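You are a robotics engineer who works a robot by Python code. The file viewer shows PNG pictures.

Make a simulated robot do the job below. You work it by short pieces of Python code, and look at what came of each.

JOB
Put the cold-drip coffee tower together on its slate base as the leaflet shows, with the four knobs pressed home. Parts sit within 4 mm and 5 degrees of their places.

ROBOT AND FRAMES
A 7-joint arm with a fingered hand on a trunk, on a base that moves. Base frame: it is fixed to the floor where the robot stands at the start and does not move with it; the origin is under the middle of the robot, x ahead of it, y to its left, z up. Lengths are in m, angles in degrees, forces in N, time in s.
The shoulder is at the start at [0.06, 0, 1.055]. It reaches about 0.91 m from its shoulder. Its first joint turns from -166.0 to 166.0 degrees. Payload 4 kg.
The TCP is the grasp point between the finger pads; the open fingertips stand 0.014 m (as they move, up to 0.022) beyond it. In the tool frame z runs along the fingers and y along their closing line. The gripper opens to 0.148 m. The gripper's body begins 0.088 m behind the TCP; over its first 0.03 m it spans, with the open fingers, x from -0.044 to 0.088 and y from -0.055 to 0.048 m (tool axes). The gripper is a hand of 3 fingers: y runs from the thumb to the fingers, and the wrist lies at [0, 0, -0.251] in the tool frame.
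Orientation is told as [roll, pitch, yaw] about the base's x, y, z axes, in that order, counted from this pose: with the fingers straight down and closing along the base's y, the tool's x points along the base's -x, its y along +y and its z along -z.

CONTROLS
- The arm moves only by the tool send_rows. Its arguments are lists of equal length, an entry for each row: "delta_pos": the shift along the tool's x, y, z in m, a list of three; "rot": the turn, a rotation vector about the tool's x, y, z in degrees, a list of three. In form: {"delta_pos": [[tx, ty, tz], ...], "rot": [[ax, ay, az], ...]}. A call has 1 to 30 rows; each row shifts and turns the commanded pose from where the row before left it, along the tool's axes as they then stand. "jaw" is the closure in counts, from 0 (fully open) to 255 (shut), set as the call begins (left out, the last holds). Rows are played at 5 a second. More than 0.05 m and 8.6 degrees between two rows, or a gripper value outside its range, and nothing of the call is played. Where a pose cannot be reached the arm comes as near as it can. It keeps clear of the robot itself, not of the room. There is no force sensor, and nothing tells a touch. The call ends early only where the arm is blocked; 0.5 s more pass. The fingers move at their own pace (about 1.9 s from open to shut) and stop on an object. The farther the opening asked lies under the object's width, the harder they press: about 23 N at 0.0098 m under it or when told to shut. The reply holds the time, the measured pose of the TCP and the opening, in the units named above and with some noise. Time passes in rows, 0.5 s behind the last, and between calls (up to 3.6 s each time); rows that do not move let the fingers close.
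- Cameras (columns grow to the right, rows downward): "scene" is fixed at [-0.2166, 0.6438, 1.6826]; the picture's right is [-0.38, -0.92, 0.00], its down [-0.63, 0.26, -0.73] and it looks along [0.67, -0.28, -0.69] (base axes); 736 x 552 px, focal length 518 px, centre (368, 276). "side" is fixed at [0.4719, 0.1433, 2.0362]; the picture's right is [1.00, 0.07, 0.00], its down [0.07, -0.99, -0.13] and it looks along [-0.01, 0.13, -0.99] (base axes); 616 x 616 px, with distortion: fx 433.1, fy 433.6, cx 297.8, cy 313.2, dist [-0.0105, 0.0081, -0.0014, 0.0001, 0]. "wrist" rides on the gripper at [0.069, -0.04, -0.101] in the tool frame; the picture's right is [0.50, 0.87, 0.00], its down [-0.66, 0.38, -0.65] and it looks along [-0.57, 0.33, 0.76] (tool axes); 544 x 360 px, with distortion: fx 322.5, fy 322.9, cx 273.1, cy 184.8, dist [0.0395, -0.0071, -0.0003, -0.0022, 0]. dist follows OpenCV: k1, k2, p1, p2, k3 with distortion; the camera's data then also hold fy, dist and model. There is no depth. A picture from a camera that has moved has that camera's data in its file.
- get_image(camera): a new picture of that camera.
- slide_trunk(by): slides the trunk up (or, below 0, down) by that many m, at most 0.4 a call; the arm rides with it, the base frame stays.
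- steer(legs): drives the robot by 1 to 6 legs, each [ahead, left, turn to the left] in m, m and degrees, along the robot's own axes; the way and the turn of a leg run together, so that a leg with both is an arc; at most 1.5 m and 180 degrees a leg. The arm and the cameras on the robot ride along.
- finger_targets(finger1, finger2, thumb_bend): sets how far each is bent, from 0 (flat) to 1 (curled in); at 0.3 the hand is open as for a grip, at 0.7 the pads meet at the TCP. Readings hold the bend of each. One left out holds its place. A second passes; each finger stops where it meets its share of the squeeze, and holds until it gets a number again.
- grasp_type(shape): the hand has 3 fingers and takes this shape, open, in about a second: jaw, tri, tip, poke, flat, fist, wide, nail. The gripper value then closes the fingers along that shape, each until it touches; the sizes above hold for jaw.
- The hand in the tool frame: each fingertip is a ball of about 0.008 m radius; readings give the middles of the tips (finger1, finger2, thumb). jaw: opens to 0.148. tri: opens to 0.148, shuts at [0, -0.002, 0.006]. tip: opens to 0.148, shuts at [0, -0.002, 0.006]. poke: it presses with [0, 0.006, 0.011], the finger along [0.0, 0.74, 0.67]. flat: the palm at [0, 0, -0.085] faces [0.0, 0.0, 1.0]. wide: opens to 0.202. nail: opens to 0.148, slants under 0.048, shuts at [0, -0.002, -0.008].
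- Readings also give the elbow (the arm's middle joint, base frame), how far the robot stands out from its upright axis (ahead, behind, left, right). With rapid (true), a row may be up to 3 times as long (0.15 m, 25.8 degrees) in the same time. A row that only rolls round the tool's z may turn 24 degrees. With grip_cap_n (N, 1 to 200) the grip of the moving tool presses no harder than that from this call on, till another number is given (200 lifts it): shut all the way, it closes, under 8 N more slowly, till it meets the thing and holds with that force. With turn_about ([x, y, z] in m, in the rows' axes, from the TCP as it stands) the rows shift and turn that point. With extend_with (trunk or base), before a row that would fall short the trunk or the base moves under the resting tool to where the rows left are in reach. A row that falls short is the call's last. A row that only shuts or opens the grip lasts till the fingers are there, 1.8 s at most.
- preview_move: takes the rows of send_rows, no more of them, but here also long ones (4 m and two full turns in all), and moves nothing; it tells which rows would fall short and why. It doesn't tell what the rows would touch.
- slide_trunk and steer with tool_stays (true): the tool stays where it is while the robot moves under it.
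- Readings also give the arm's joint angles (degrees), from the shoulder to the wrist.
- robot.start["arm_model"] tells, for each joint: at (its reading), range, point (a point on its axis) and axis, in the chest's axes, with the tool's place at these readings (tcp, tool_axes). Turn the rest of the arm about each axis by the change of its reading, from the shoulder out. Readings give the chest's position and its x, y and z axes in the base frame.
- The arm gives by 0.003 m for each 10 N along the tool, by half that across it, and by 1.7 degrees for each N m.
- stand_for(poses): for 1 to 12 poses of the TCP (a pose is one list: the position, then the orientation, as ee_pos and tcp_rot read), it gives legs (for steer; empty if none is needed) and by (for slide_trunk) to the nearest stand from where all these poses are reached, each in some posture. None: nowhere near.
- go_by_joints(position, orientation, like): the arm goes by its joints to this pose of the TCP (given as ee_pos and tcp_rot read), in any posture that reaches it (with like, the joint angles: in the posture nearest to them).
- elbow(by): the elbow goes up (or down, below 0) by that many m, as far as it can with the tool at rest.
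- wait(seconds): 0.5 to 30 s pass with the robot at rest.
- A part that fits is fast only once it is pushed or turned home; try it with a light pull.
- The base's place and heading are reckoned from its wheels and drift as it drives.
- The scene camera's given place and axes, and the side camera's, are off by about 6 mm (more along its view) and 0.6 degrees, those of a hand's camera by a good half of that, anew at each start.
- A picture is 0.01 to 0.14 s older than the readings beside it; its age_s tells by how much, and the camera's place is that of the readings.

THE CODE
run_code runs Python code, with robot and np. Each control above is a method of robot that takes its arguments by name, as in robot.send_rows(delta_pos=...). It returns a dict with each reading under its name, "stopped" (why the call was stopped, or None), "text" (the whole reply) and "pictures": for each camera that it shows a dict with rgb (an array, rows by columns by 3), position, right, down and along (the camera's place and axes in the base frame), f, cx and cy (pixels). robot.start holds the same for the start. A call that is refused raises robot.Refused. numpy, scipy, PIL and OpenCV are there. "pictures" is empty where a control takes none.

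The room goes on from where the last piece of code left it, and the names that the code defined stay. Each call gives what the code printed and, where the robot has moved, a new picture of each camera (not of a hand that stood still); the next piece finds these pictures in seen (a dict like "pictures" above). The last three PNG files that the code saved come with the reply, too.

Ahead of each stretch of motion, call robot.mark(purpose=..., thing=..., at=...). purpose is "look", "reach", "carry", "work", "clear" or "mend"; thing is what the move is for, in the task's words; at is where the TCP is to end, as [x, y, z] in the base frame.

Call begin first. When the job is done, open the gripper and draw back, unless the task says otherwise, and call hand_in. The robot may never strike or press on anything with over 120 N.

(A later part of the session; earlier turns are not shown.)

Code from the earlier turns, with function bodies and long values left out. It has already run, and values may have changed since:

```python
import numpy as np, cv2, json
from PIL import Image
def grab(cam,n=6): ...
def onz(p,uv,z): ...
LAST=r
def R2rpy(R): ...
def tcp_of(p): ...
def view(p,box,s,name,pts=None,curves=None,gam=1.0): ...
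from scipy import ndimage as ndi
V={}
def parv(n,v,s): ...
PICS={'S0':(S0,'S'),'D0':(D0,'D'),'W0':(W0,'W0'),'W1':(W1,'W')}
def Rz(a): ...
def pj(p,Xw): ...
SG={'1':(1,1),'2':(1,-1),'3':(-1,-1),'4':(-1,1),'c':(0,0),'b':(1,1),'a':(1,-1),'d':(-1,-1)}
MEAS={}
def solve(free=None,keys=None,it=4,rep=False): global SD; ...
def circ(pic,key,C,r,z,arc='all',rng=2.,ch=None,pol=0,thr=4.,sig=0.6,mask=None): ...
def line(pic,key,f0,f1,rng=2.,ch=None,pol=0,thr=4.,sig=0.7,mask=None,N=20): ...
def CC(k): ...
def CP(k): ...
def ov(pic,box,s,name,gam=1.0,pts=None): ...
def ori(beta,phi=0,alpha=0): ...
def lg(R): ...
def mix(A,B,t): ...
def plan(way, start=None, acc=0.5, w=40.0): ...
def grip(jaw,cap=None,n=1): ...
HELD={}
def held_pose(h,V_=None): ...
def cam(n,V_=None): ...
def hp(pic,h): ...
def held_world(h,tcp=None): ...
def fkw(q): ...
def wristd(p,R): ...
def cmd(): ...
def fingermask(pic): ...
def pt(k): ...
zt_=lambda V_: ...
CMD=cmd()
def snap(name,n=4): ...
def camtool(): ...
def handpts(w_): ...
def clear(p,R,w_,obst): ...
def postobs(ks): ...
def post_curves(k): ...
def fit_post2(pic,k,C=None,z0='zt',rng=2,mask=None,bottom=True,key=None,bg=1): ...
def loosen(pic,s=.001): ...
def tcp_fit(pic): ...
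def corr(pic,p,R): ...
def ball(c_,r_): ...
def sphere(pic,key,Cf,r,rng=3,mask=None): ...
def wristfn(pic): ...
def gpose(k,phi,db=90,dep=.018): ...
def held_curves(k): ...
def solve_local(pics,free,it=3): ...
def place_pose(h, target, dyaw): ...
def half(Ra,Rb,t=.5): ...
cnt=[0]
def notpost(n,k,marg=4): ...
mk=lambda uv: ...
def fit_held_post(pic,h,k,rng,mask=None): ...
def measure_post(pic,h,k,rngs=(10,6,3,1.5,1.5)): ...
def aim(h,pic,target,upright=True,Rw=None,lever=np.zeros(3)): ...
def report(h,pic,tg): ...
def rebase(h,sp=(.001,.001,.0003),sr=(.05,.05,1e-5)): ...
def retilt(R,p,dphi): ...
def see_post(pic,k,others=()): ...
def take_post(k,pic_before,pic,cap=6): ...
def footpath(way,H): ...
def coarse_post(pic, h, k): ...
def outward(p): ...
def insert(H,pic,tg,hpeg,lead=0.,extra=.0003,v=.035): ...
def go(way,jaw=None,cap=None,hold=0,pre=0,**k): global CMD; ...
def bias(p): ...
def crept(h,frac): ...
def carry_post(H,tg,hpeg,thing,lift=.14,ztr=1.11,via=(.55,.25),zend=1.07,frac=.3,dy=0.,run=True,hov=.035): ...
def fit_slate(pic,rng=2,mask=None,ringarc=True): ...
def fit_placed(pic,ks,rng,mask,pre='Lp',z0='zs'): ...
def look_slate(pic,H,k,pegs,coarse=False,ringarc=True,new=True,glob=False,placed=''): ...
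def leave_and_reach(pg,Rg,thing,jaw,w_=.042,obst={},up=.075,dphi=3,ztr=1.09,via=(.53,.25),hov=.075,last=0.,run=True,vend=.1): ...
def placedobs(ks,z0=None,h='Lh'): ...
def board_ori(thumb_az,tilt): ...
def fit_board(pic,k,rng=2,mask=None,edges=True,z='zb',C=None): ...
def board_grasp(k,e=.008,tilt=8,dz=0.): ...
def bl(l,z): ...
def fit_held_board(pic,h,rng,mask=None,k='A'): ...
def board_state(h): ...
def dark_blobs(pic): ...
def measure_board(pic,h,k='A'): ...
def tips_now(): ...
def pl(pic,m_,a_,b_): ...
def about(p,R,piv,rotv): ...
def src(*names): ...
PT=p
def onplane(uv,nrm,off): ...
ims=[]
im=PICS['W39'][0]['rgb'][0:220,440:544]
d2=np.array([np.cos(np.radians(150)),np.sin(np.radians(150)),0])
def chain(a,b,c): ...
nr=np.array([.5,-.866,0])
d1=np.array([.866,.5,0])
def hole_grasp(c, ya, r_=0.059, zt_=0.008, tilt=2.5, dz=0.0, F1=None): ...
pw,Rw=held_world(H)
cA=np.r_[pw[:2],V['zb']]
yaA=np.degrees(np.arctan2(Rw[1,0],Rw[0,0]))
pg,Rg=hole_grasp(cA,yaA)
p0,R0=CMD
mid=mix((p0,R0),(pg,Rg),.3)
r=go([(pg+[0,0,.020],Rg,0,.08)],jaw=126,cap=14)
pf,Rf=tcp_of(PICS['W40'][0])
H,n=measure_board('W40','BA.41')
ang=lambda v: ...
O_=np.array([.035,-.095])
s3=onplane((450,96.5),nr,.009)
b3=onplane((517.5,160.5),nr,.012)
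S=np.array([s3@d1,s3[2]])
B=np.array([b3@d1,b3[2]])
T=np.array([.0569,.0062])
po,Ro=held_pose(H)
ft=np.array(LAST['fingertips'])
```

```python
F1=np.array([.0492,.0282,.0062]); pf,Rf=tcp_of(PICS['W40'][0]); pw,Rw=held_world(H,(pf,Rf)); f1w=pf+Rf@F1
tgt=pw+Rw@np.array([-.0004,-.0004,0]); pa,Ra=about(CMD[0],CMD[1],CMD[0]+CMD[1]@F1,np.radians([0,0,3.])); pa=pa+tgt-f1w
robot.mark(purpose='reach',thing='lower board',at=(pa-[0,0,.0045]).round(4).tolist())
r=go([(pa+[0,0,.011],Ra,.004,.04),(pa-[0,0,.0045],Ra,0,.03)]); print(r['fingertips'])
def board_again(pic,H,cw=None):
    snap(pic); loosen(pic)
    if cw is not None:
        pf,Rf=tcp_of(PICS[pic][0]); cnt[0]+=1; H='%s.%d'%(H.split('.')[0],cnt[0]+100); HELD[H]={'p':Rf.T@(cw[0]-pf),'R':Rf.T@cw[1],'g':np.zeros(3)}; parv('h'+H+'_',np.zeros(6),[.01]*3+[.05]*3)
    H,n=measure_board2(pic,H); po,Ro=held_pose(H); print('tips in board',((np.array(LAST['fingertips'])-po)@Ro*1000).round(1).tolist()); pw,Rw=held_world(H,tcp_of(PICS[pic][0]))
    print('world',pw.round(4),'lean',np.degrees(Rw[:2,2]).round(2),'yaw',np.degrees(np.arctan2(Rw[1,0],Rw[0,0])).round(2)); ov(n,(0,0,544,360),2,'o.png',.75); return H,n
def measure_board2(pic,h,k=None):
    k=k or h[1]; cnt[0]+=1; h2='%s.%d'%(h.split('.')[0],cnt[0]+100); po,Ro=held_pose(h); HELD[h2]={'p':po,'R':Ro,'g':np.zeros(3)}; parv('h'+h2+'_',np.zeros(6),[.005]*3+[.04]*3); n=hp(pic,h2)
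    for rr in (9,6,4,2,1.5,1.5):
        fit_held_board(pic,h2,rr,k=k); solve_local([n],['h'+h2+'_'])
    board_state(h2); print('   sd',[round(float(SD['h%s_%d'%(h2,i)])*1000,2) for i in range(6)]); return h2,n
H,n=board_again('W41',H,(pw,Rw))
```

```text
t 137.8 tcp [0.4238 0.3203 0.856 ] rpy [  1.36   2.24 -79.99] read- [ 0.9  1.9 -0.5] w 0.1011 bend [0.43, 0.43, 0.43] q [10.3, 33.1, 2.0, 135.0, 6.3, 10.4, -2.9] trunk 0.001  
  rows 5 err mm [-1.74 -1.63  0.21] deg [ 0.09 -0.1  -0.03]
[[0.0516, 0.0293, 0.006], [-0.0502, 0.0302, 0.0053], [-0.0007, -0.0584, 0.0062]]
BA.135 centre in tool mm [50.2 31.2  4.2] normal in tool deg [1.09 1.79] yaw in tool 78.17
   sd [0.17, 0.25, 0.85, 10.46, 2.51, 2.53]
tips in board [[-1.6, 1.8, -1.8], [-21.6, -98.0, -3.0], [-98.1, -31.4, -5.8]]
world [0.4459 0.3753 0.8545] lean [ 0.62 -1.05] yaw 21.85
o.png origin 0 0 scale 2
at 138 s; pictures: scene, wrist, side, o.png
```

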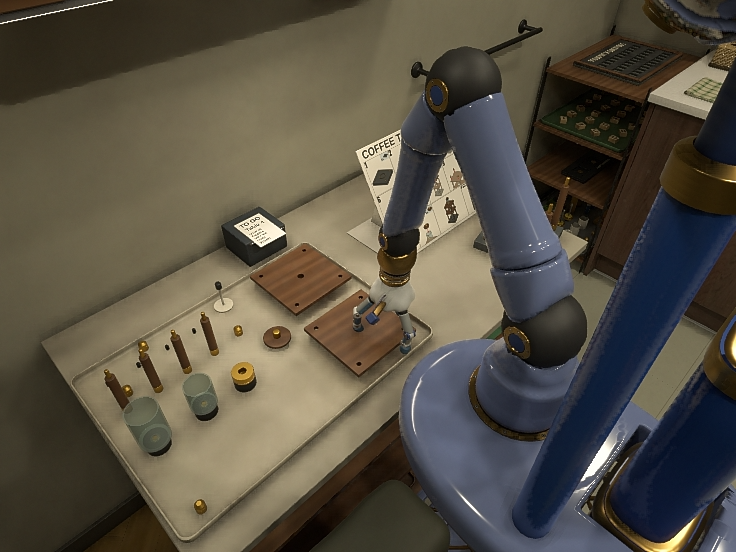

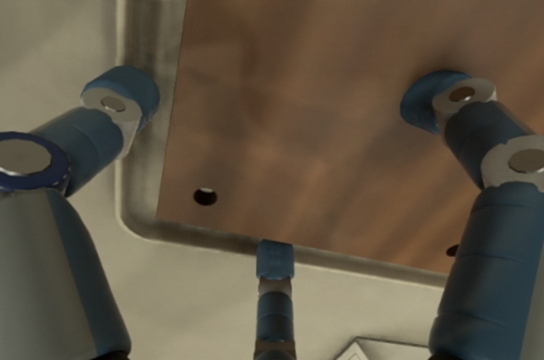

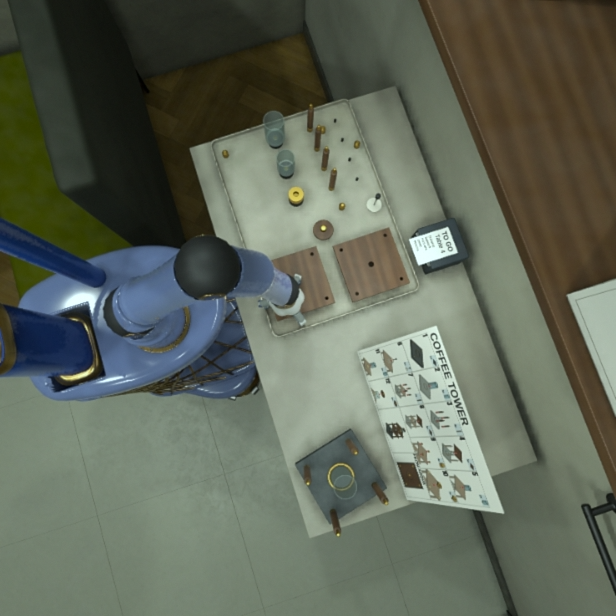

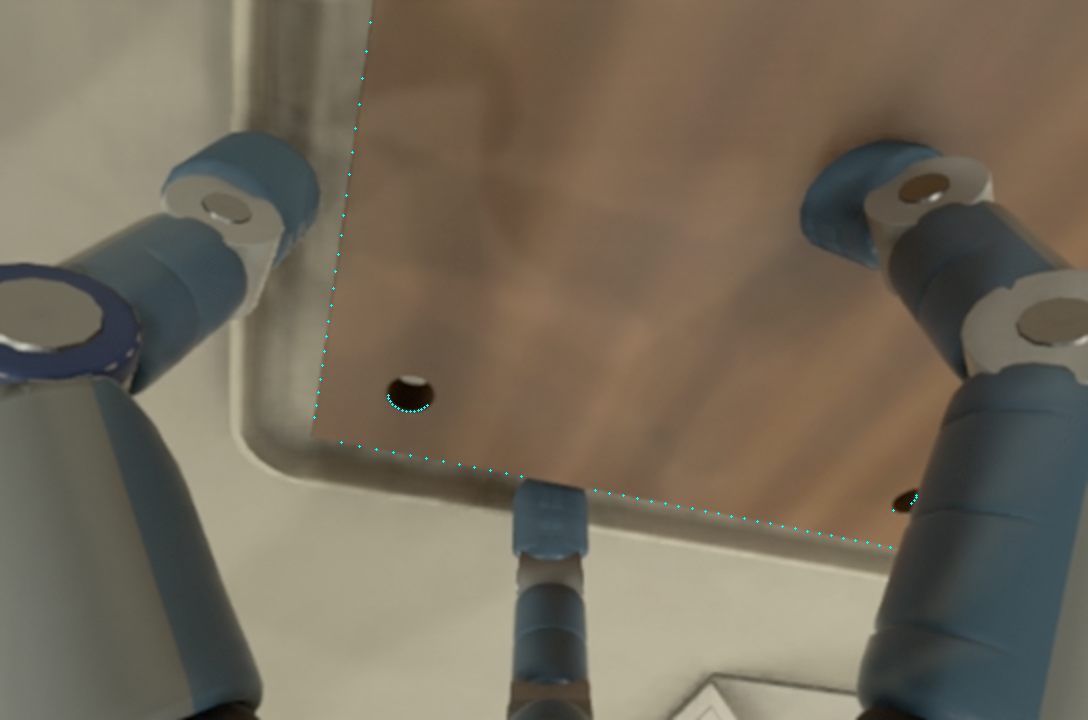

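```python
def fit_held_board(pic,h,rng,mask=None,k='A'):
    n=hp(pic,h); fm=fingermask(pic); mk=fm if mask is None else (lambda uv:fm(uv)&mask(uv))
    for h_ in '1234':
        C=(lambda s_:lambda V_:np.array(s_)*V_['hs'])(SG[h_]); circ(n,'h'+h_,C,k+'hr',0,'all',rng,ch=[1,0,0],pol=1,thr=6,mask=mk)
    if not INHOLE: circ(n,'hc',lambda V_:np.zeros(2),k+'cr',0,'all',rng,ch=[1,0,0],pol=1,thr=6,mask=mk)
    for a_,b_ in ('12','23','34','41'): line(n,'e'+a_,bl(SG[a_],0),bl(SG[b_],0),rng,ch=[-.7,0,1],thr=3,mask=mk,N=50)
    return n
INHOLE=True
r=grip(255,14)
H,n=board_again('W42',H,(pw,Rw))
```

```text
t 139.4 tcp [0.4259 0.322  0.8553] rpy [  1.44   2.31 -79.96] read- [-0.6 -1.9 -0.8] w 0.0868 bend [0.43, 0.49, 0.47] q [10.2, 33.3, 1.9, 134.9, 6.3, 10.4, -2.8] trunk 0.001  
  tips [[0.0502, 0.0281, 0.0058], [-0.041, 0.0235, 0.0059], [0.0, -0.0507, 0.0062]]
BA.137 centre in tool mm [48.9 31.1  4.9] normal in tool deg [1.27 1.65] yaw in tool 78.25
   sd [0.15, 0.21, 0.69, 7.91, 2.26, 2.23]
tips in board [[-2.6, 1.9, -0.9], [-25.7, -86.5, -3.2], [-89.9, -31.2, -4.7]]
world [0.4481 0.3757 0.8531] lean [ 0.38 -0.98] yaw 21.79
o.png origin 0 0 scale 2
at 139 s; pictures: scene, wrist, side, o.png
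```

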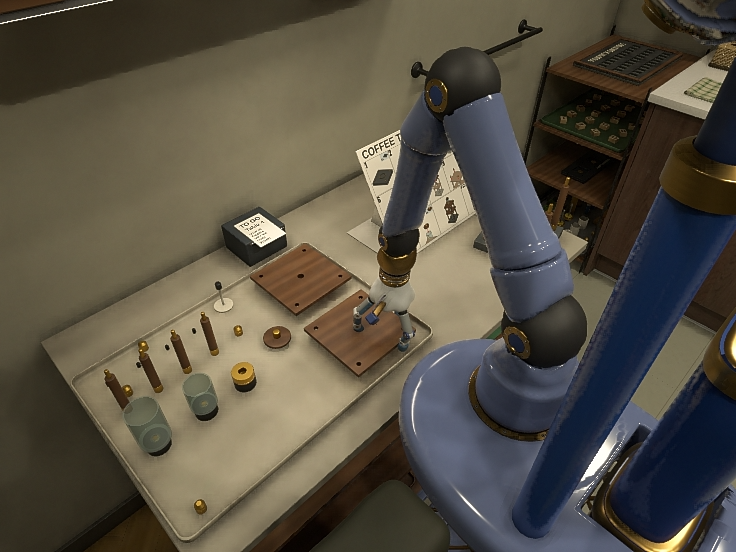

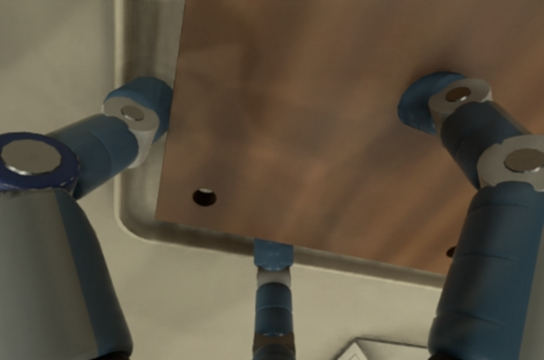

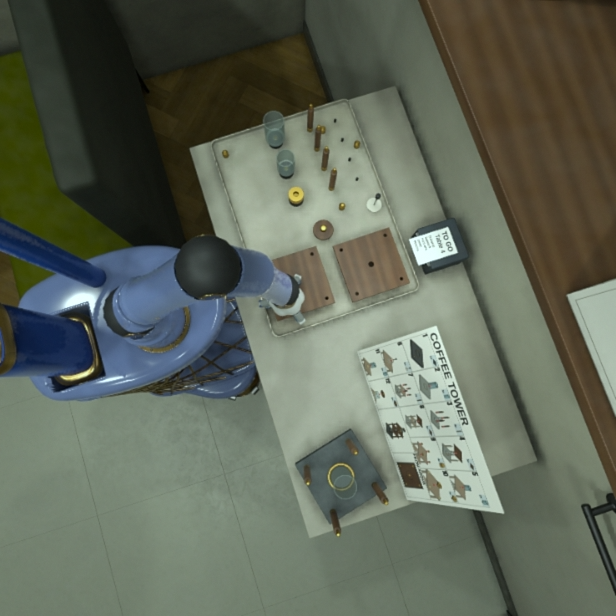

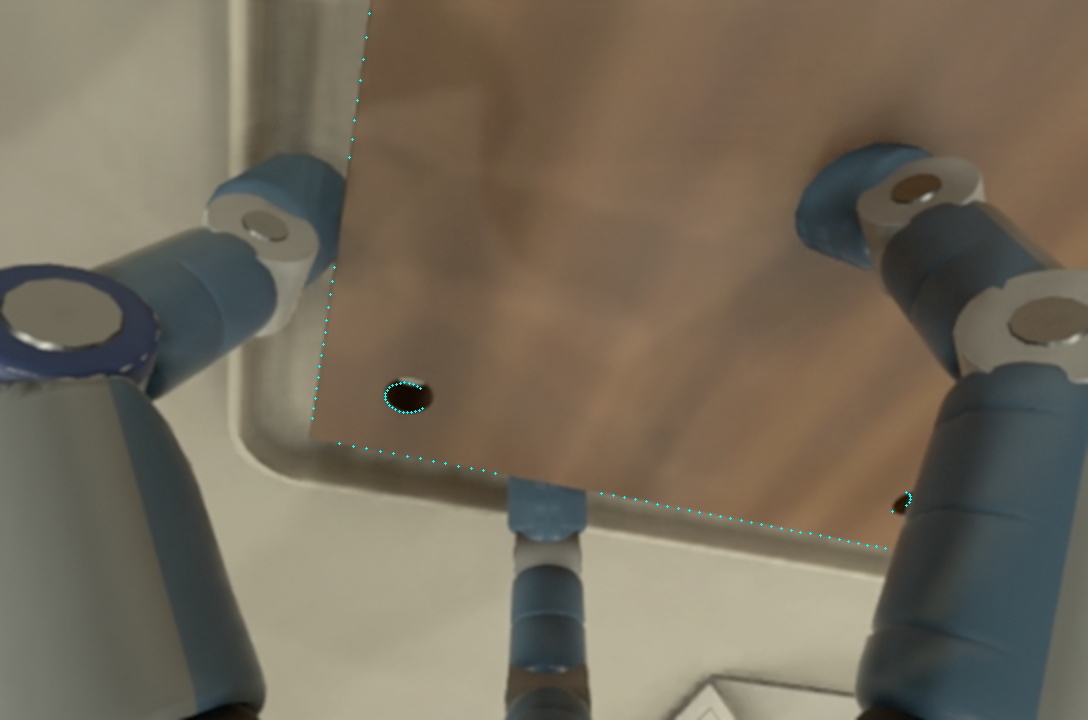

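```python
robot.mark(purpose='carry',thing='lower board',at=[0.544,-0.125,0.988])
p0,R0=CMD
r=go([(p0+[0,0,.015],R0,0,.05)]); print(r['fingertips'])
snap('W43'); loosen('W43')
a_,b_=[(255*(PICS[k][0]['rgb']/255.)**.7).astype(np.uint8) for k in('W42','W43')]
Image.fromarray(np.vstack([a_,b_])).resize((544*2,720*2),Image.BICUBIC).save('m.png')
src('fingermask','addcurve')
```

```text
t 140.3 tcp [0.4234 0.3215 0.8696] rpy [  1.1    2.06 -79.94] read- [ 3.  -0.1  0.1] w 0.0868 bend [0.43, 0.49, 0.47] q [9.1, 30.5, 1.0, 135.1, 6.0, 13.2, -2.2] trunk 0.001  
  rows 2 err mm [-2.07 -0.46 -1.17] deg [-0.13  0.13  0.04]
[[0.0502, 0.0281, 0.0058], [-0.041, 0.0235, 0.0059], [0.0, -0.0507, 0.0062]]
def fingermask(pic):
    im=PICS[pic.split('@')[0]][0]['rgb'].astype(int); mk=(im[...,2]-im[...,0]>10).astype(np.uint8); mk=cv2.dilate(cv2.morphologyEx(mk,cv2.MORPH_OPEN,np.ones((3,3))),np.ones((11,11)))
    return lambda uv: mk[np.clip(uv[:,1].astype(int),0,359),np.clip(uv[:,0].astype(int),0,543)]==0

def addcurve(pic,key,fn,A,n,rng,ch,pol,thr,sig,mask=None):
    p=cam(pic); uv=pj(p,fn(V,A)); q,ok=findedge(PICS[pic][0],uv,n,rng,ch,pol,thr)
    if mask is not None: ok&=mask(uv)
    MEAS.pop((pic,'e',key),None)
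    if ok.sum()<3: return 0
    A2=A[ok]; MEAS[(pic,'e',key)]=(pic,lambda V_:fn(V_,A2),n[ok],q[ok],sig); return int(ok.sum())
at 140 s; pictures: scene, wrist, side, m.png
```

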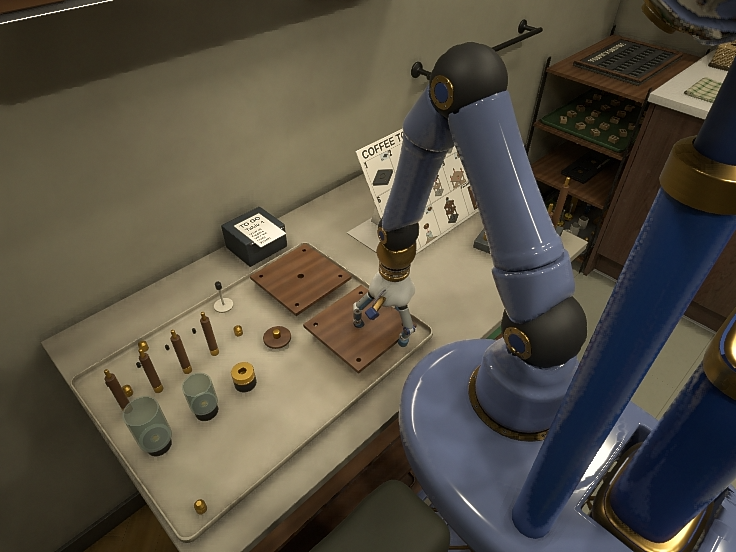

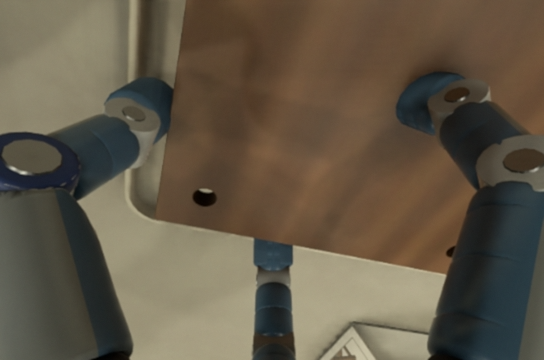

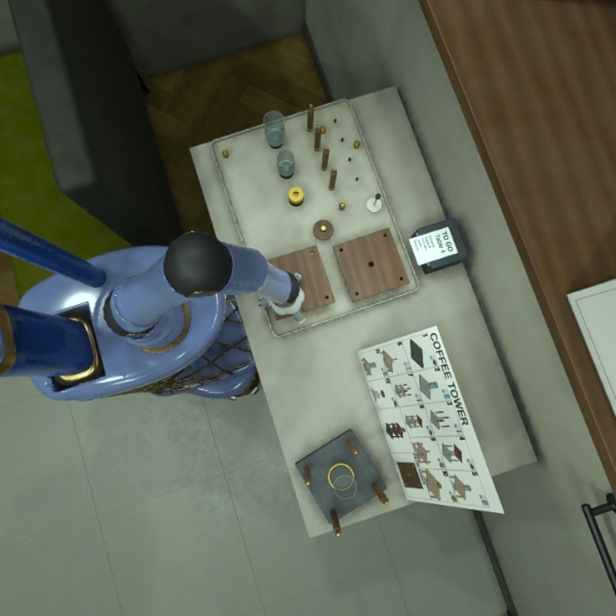

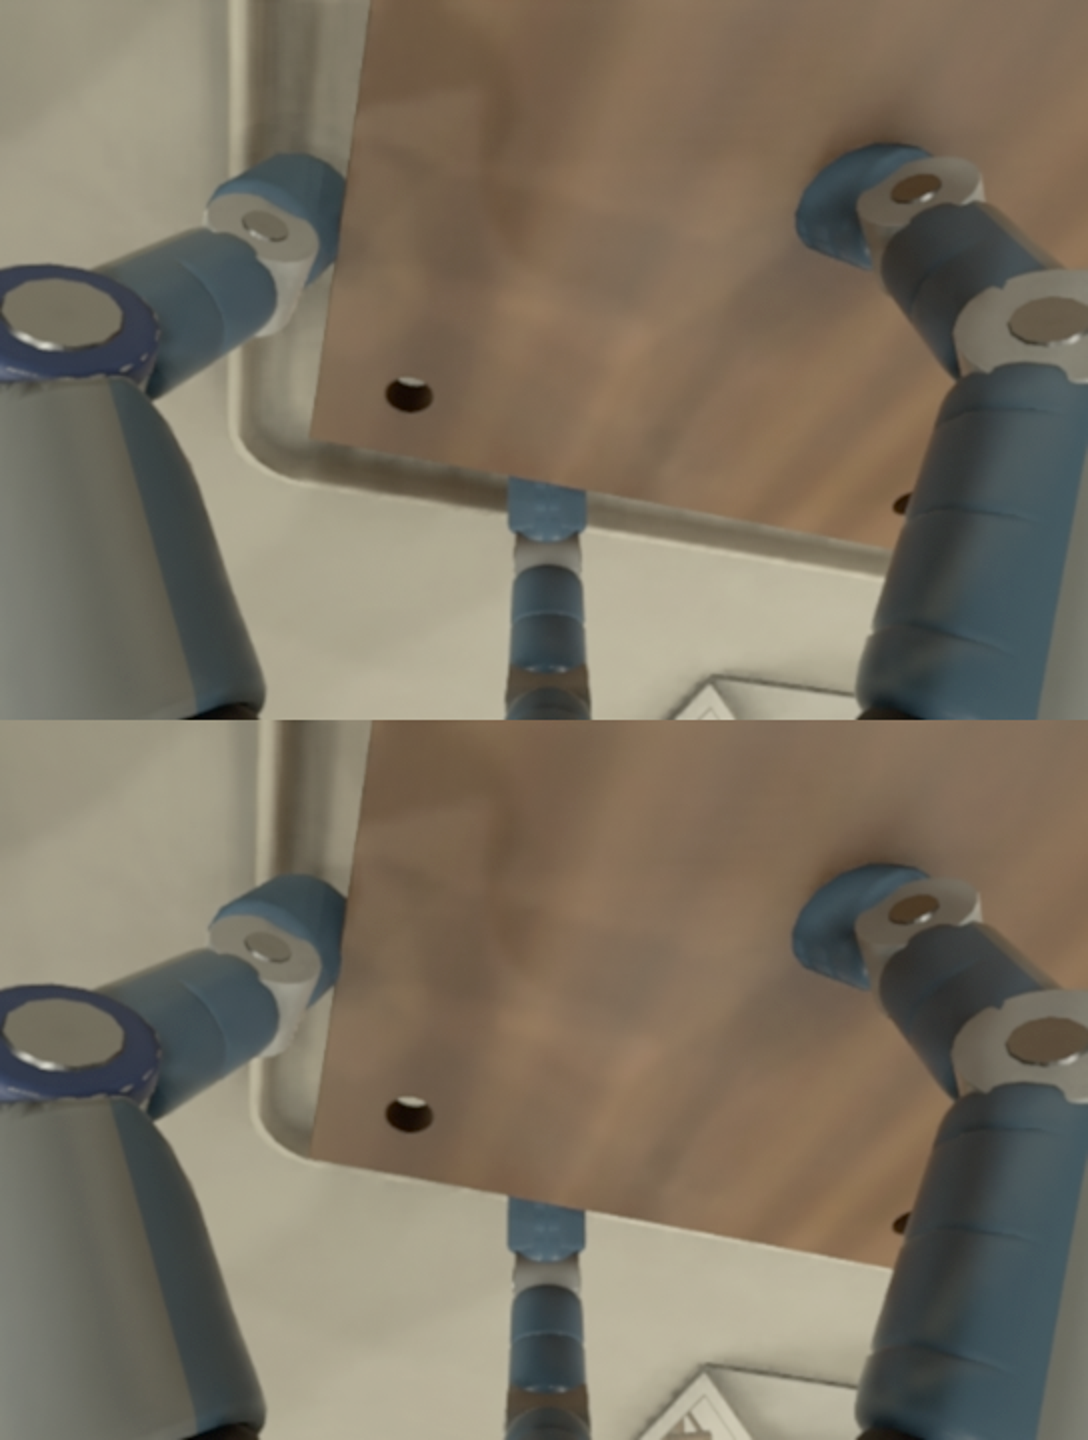

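```python
def fmask2(pic,d=7):
    im=ndi.gaussian_filter(PICS[pic.split('@')[0]][0]['rgb'].astype(float),(.7,.7,0)); mk=(im[...,2]>im[...,0]*.98).astype(np.uint8); mk=cv2.dilate(cv2.morphologyEx(mk,cv2.MORPH_OPEN,np.ones((3,3))),np.ones((d,d)))
    return lambda uv: mk[np.clip(uv[:,1].astype(int),0,359),np.clip(uv[:,0].astype(int),0,543)]==0
def fit_held_board(pic,h,rng,mask=None,k='A'):
    n=hp(pic,h); fm=fmask2(pic); mk=fm if mask is None else (lambda uv:fm(uv)&mask(uv))
    for h_ in '1234':
        C=(lambda s_:lambda V_:np.array(s_)*V_['hs'])(SG[h_]); circ(n,'h'+h_,C,k+'hr',0,'all' if h_!='3' else 'far',rng,ch=[1,0,0],pol=1,thr=6,mask=mk,sig=.4)
    if not INHOLE: circ(n,'hc',lambda V_:np.zeros(2),k+'cr',0,'all',rng,ch=[1,0,0],pol=1,thr=6,mask=mk)
    for a_,b_ in ('12','23','34','41'): line(n,'e'+a_,bl(SG[a_],0),bl(SG[b_],0),rng,ch=[-.7,0,1],thr=3,mask=mk,N=50)
    return n
def fitb(pic,po,Ro,root='BA',sp=(.003,.003,.003),sr=(.03,.03,.03),rngs=(5,3,2,1.5,1.5)):
    cnt[0]+=1; h2='%s.%d'%(root,cnt[0]+100); HELD[h2]={'p':po,'R':Ro,'g':np.zeros(3)}; parv('h'+h2+'_',np.zeros(6),list(sp)+list(sr)); n=hp(pic,h2)
    for rr in rngs: fit_held_board(pic,h2,rr,k=root[1]); solve_local([n],['h'+h2+'_'])
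    board_state(h2); print('   sd',[round(float(SD['h%s_%d'%(h2,i)])*1000,2) for i in range(6)]); return h2,n
pf,Rf=tcp_of(PICS['W42'][0]); Rl=Rf.T@Rz(21.9)
H42,n=fitb('W42',np.array([.0500,.0290,.002]),Rl,sr=(.002,.002,.03)); print(held_world(H42,(pf,Rf))[0])
Hf,n=fitb('W42',*held_pose(H42))
H,n=fitb('W43',*held_pose(H42),sr=(.005,.005,.02)); ov(n,(0,0,544,360),2,'o.png',.75)
po,Ro=held_pose(H); print('tips in board',((np.array(LAST['fingertips'])-po)@Ro*1000).round(1).tolist())
print({k:round(V[k],4) for k in('bs','hs','btk','Ahr','Acr','ttr','th','Lh','Sh','zs','ph','tr','pr','ss')})
for k_ in 'abcd': print(k_,CC('Lp'+k_)(V).round(4),((CC('Lp'+k_)(V)-CP('P'+k_)(V)[:2])*1000).round(1))
```

```text
BA.138 centre in tool mm [53.1 30.6  2.4] normal in tool deg [2.19 1.49] yaw in tool 78.04
   sd [0.09, 0.14, 0.19, 1.9, 1.45, 1.4]
[0.4468 0.3796 0.8558]
BA.139 centre in tool mm [53.3 31.   0.2] normal in tool deg [0.62 2.04] yaw in tool 78.34
   sd [0.12, 0.17, 0.49, 5.88, 2.1, 1.99]
BA.140 centre in tool mm [53.3 30.9  1.8] normal in tool deg [1.82 1.9 ] yaw in tool 78.32
   sd [0.11, 0.17, 0.34, 3.88, 1.96, 1.78]
o.png origin 0 0 scale 2
tips in board [[-3.2, -2.4, -4.2], [-26.2, -90.7, -7.4], [-90.5, -35.5, -8.8]]
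{'bs': np.float64(0.085), 'hs': np.float64(0.066), 'btk': np.float64(0.0091), 'Ahr': np.float64(0.0045), 'Acr': np.float64(0.0078), 'ttr': np.float64(0.0037), 'th': np.float64(0.0241), 'Lh': np.float64(0.1325), 'Sh': np.float64(0.0989), 'zs': np.float64(0.8439), 'ph': np.float64(0.0119), 'tr': np.float64(0.0038), 'pr': np.float64(0.0087), 'ss': np.float64(0.0897)}
a [ 0.6913 -0.1508] [-0.4 -0.3]
b [ 0.6155 -0.0426] [0.2 0.1]
c [ 0.5076 -0.1187] [0.  0.2]
d [ 0.5845 -0.2276] [ 0.7 -0.8]
at 140 s; pictures: o.png
```

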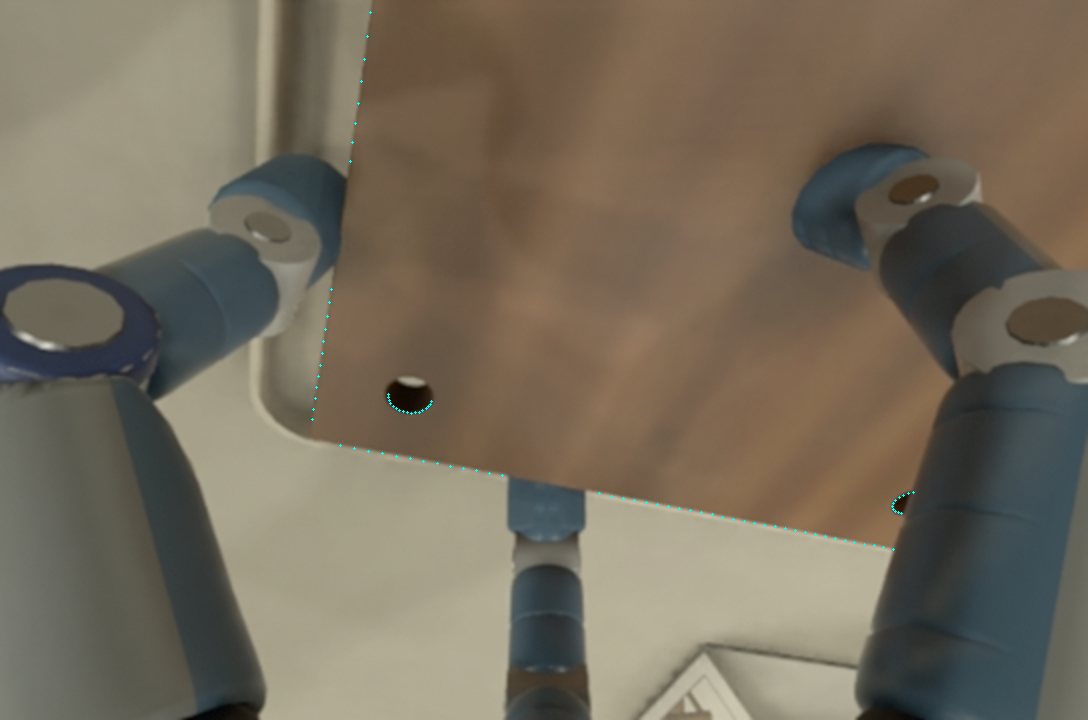

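```python
H,n=fitb('W43',*held_pose(H42),sr=(.002,.002,.02))
po,Ro=held_pose(H)
def board_tool(H,c,yaw,Q=np.eye(3)):
    po,Ro=held_pose(H); R=Q@Rz(yaw)@Ro.T; return np.array(c)-R@po,R
yT=np.degrees(V['P_2'])-90; Pc=CC('P')(V); zsh=V['zs']+V['Lh']; ztip=zsh+V['th']; print(yT,zsh,ztip)
def simview(pic,p,R,z0,h,name=None):
    im=(255*(PICS[pic][0]['rgb']/255.)**.7).astype(np.uint8).copy()
    for k_ in 'abcd':
        c=CP('P'+k_)(V)[:2]
        for z,col in [(z_,(255,0,0)) for z_ in np.linspace(z0,z0+h,30)]+[(z_,(255,255,0)) for z_ in np.linspace(z0+h,z0+h+V['th'],8)]:
            q=R.T@(np.r_[c,z]-p)
            if (q-PT['position'])@PT['along']>.02:
                uv=pj(PT,[q])[0]
                if abs(uv).max()<2000: cv2.circle(im,tuple(int(x) for x in uv),2,col,-1)
    return im
ims=[]
for a_,d_,dz in ((107,.05,.012),(70,.04,.012),(70,.055,.012),(50,.045,.012),(90,.07,.012),(70,.06,.025)):
    c=np.r_[Pc+d_*np.array([np.cos(np.radians(a_)),np.sin(np.radians(a_))]),ztip+V['btk']+dz]; p,R=board_tool(H,c,yT); im=simview('W43',p,R,V['zs'],V['Lh']); cv2.putText(im,str((a_,d_,dz,round(wristd(p,R),3))),(5,20),0,.6,(255,255,0),1); ims.append(im)
Image.fromarray(np.vstack([np.hstack(ims[:3]),np.hstack(ims[3:])])).save('m.png')
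```

```text
BA.141 centre in tool mm [53.1 30.8  2.4] normal in tool deg [2.13 1.65] yaw in tool 78.15
   sd [0.09, 0.15, 0.2, 1.9, 1.47, 1.44]
-54.704674157490516 0.9763347039913431 1.0004420869227781
at 140 s; pictures: m.png
```

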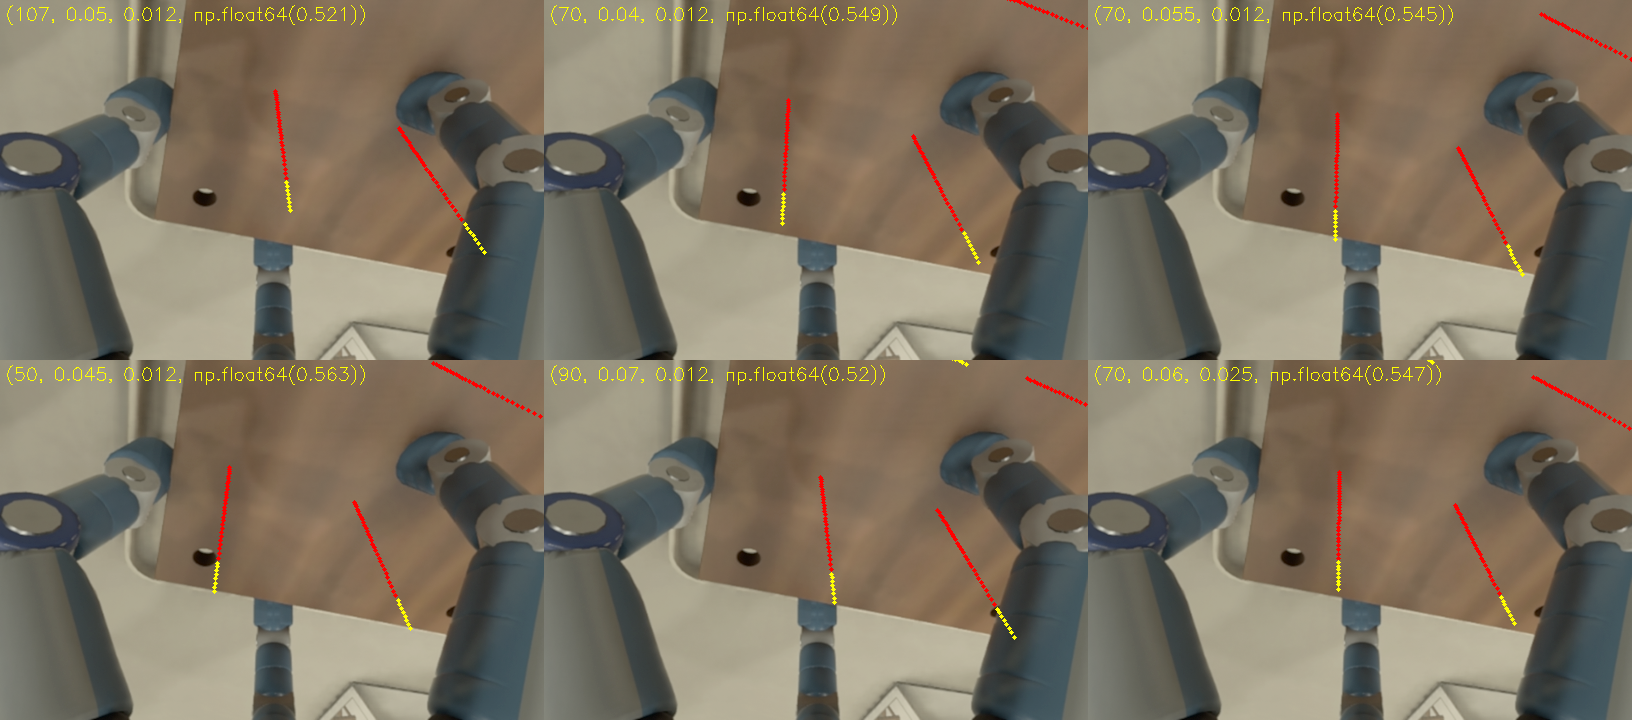

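```python
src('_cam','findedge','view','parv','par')
print([k for k in PICS if PICS[k][1] in 'SD'])
PICS['D10']=(grab('side',24),'D')
def sview(pic,box=(285,415,405,545),s=8,name='d.png',pts=None,gam=.8): ov(pic,box,s,name,gam,pts)
tp=np.array([np.r_[CP('P'+k_)(V)[:2],z] for k_ in 'abcd' for z in (V['zs'],zsh,ztip)])
try: sview('D10',pts=tp)
except Exception as e: print('ERR',e)
```

```text
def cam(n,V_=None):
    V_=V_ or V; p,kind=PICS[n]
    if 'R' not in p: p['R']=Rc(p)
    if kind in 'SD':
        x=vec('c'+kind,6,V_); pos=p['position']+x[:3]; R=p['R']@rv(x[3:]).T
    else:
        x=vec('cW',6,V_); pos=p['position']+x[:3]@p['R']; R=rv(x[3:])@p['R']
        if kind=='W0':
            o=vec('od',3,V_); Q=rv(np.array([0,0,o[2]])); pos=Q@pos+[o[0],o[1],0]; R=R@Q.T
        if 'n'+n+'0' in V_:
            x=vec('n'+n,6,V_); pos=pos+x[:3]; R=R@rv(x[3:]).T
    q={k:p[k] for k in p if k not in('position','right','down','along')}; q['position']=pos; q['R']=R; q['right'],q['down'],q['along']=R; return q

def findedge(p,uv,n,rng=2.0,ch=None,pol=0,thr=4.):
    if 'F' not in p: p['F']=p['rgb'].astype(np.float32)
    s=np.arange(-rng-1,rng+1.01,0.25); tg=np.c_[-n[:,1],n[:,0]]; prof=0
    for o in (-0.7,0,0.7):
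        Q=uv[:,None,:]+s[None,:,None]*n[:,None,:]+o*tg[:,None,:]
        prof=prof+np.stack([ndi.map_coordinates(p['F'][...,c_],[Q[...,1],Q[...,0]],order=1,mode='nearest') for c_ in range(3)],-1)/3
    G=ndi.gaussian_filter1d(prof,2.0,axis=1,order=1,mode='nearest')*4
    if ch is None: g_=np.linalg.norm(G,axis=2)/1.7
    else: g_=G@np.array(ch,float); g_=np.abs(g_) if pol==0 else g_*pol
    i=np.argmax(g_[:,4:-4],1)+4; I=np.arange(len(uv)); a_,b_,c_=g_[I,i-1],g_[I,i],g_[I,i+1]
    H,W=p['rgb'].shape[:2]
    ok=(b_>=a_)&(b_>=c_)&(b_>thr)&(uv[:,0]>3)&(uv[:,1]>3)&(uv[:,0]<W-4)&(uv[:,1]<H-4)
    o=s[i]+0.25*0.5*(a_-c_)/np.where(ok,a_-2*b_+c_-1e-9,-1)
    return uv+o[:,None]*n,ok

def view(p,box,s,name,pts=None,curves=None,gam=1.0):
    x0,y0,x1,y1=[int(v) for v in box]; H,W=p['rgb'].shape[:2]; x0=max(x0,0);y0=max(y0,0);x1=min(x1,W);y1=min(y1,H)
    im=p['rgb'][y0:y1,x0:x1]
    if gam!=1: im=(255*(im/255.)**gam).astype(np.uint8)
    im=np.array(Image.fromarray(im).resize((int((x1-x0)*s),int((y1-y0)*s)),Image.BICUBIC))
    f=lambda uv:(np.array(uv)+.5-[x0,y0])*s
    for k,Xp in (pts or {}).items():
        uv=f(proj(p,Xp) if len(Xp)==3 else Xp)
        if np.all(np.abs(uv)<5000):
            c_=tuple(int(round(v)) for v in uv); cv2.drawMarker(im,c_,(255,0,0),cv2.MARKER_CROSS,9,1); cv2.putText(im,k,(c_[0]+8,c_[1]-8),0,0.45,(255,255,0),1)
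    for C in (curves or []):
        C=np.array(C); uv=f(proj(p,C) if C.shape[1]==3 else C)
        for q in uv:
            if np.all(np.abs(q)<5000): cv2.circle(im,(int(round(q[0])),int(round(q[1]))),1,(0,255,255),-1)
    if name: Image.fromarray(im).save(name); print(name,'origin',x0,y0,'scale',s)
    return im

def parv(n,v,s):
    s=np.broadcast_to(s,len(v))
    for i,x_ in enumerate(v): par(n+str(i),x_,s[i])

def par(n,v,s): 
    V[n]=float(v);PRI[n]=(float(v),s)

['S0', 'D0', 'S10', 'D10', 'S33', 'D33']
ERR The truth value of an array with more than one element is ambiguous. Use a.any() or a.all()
at 140 s; pictures: none, as the robot has not moved
```

```python
print(PICS['D0'][0]['position'],PICS['D33'][0]['position'],PICS['D10'][0]['position'])
PICS['D43']=PICS['D10']
def sview(pic,box=(285,415,405,545),s=8,name='d.png',pts=None,gam=.8):
    p=cam(pic); view(p,box,s,name,None,[f(V) for (pc_,f,n,q,sg) in MEAS.values() if pc_==pic]+([pts] if pts is not None else []),gam)
sview('D43',pts=tp)
print(pj(cam('D43'),tp).round(2))
print({k:[kk[2] for kk in MEAS if kk[0]==k] for k in ('D33',)})
```

```text
[0.4719 0.1433 2.0362] [0.4719 0.1433 2.0362] [0.4719 0.1433 2.0362]
d.png origin 285 415 scale 8
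[[374.57 484.86]
 [384.24 499.63]
 [386.27 502.74]
 [348.29 441.38]
 [354.51 450.47]
 [355.81 452.37]
 [306.52 467.64]
 [307.45 480.14]
 [307.65 482.77]
 [332.49 511.74]
 [336.79 530.11]
 [337.69 533.97]]
{'D33': []}
at 140 s; pictures: d.png
```

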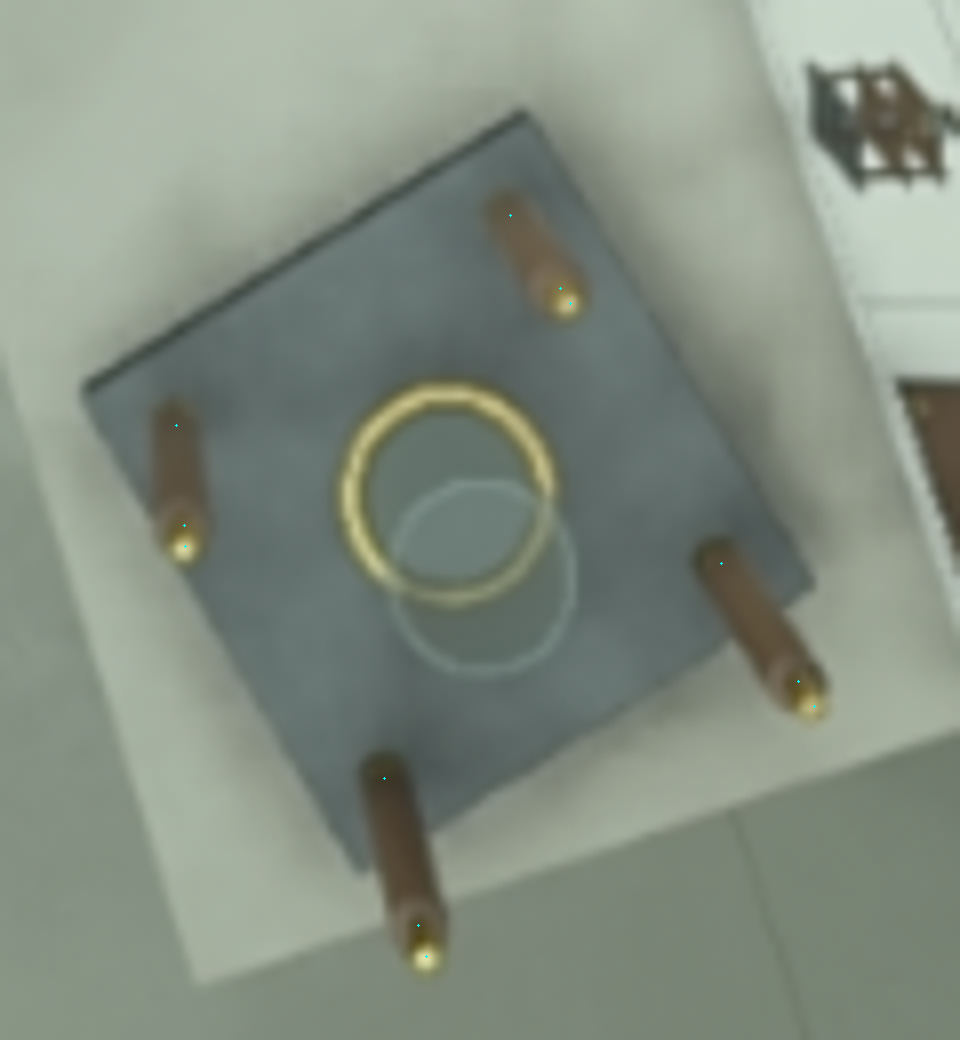

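```python
from scipy.optimize import least_squares
def blob(pic,uv,ch=(1,1,0),sign=1,R_=3.2,s0=1.2):
    im=PICS[pic][0]['rgb'].astype(float)@np.array(ch,float)/np.abs(ch).sum(); u0=np.array(uv,float)
    for it in range(2):
        yy,xx=np.mgrid[int(u0[1])-6:int(u0[1])+8,int(u0[0])-6:int(u0[0])+8]; m=np.hypot(xx-u0[0],yy-u0[1])<R_; x,y,v=xx[m],yy[m],im[yy[m],xx[m]]
        f=lambda a:a[3]*np.exp(-((x-a[0])**2+(y-a[1])**2)/2/a[2]**2)+a[4]-v
        a=least_squares(f,[*u0,s0,sign*(v.max()-v.min()),v.min() if sign>0 else v.max()]).x; u0=a[:2]
    return u0,a[2:].round(2)
TIP={}
for k_ in 'abcd':
    X=np.r_[CP('P'+k_)(V)[:2],ztip]; uv,a_=blob('D43',pj(cam('D43'),[X])[0],(1,1,0),1,2.6); TIP[k_]=np.ravel(onz(cam('D43'),uv,ztip)); print(k_,uv.round(2),a_,((TIP[k_]-X)*1000).round(2))
cH=np.r_[Pc,ztip+V['btk']+.006]; ph_,Rh=board_tool(H,cH,yT); p0,R0=CMD
way=[(p0+[0,0,.11],R0,.06,.14),([.49,.11,1.04],half(R0,Rh),.15,.2),(ph_+[-.003,.012,.014]+bias(ph_)*.6,Rh,.012,.18),(ph_+bias(ph_)*.6,Rh,0,.05)]
out=plan(way,CMD); po,Ro=held_pose(H)
for p,R in out:
    c=p+R@po; cs=np.array([c+R@Ro@np.array([sx*.085,sy*.085,-.009]) for sx in(1,-1) for sy in(1,-1)])
    print(c.round(3),'low',cs[:,2].min().round(3),'leaflet gap',round(.662+.15*(c[2]-.824)/.256-(cs[:,:2]@[.93,.37]).max(),3),'to tower',np.linalg.norm(c[:2]-Pc).round(3),'body',np.linalg.norm(cs[:,:2]-[.06,.215],axis=1).min().round(3))
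```

```text
a [270.71 403.06] [  6.04  51.61 143.24] [-283.85  206.8     0.  ]
b [355.45 452.5 ] [  0.91 102.1   87.31] [-0.83 -0.34  0.  ]
c [307.44 483.18] [  0.91 130.48  86.32] [-0.41 -0.95  0.  ]
d [337.74 534.5 ] [  0.96 140.58  88.25] [ 0.17 -1.14  0.  ]
[0.447 0.38  0.871] low 0.861 leaflet gap 0.049 to tower 0.537 body 0.344
[0.447 0.38  0.884] low 0.874 leaflet gap 0.056 to tower 0.537 body 0.344
[0.447 0.38  0.911] low 0.901 leaflet gap 0.072 to tower 0.537 body 0.344
[0.447 0.378 0.94 ] low 0.93 leaflet gap 0.089 to tower 0.535 body 0.344
[0.453 0.366 0.969] low 0.959 leaflet gap 0.102 to tower 0.522 body 0.344
[0.466 0.337 0.991] low 0.981 leaflet gap 0.107 to tower 0.491 body 0.345
[0.482 0.298 1.002] low 0.992 leaflet gap 0.105 to tower 0.448 body 0.351
[0.499 0.257 1.012] low 1.003 leaflet gap 0.104 to tower 0.404 body 0.36
[0.515 0.216 1.021] low 1.012 leaflet gap 0.105 to tower 0.36 body 0.371
[0.529 0.174 1.028] low 1.018 leaflet gap 0.107 to tower 0.316 body 0.385
[0.543 0.132 1.032] low 1.023 leaflet gap 0.111 to tower 0.273 body 0.4
[0.554 0.09  1.035] low 1.026 leaflet gap 0.116 to tower 0.23 body 0.417
[0.565 0.049 1.036] low 1.027 leaflet gap 0.124 to tower 0.187 body 0.436
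[0.574 0.007 1.035] low 1.026 leaflet gap 0.132 to tower 0.144 body 0.456
[ 0.582 -0.034  1.034] low 1.024 leaflet gap 0.142 to tower 0.102 body 0.476
[ 0.59  -0.076  1.032] low 1.023 leaflet gap 0.154 to tower 0.06 body 0.499
[ 0.596 -0.113  1.03 ] low 1.021 leaflet gap 0.166 to tower 0.022 body 0.52
[ 0.599 -0.13   1.022] low 1.013 leaflet gap 0.166 to tower 0.005 body 0.532
[ 0.601 -0.136  1.016] low 1.007 leaflet gap 0.163 to tower 0.001 body 0.536
at 140 s; pictures: none, as the robot has not moved
```

```python
for k_ in 'abcd':
    X=np.r_[CP('P'+k_)(V)[:2],ztip]; uv,a_=blob('D43',pj(cam('D43'),[X])[0],(1,0,-1),1,3.0); print(k_,uv.round(2),a_,((np.ravel(onz(cam('D43'),uv,ztip))-X)*1000).round(2))
robot.mark(purpose='carry',thing='lower board',at=(ph_-[0,0,.030]).round(4).tolist())
r=go(way); print(r['fingertips'])
snap('W44'); loosen('W44'); H,n=fitb('W44',*held_pose(H),sr=(.004,.004,.02)); ov(n,(0,0,544,360),2,'o.png',.75)
PICS['D44']=(grab('side',24),'D'); pw,Rw=held_world(H,tcp_of(PICS['W44'][0])); print('board-target',((pw-cH)*1000).round(1),np.degrees(lg(Rw@Rz(yT).T)).round(2))
bp=np.array([pw+Rw@np.array([sx*s_,sy*s_,0]) for sx in(1,-1) for sy in(1,-1) for s_ in(.066,.085)]); sview('D44',(285,425,415,560),7,pts=bp)
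```

```text
a [385.48 502.16] [ 2.03 32.93  1.58] [-1.89  1.16  0.  ]
b [354.95 451.6 ] [  2.58  47.77 -13.3 ] [-2.1   1.61  0.  ]
c [307.48 482.17] [ 2.37 44.43 -9.69] [-0.48  1.31  0.  ]
d [337.66 533.55] [ 1.88 31.73  2.96] [-0.12  0.9   0.  ]
t 144.4 tcp [ 0.5381 -0.1275  1.015 ] rpy [   1.63    1.98 -156.43] read- [ 2.7 -1.6  0.1] w 0.0862 bend [0.43, 0.49, 0.47] q [47.7, 43.3, -25.1, 76.7, 20.7, 62.0, 12.6] trunk 0.001  
  rows 18 err mm [-1.49  0.89 -0.68] deg [-0.04  0.15  0.12]
[[0.0498, 0.0291, 0.006], [-0.0406, 0.0244, 0.0062], [0.0002, -0.0501, 0.0066]]
BA.142 centre in tool mm [54.3 31.4  2.1] normal in tool deg [2. 2.] yaw in tool 77.85
   sd [0.1, 0.17, 0.31, 3.55, 2.04, 1.7]
o.png origin 0 0 scale 2
board-target [0.9 0.1 0.1] [0.34 0.16 0.44]
d.png origin 285 425 scale 7
at 144 s; pictures: scene, wrist, side, o.png, d.png
```

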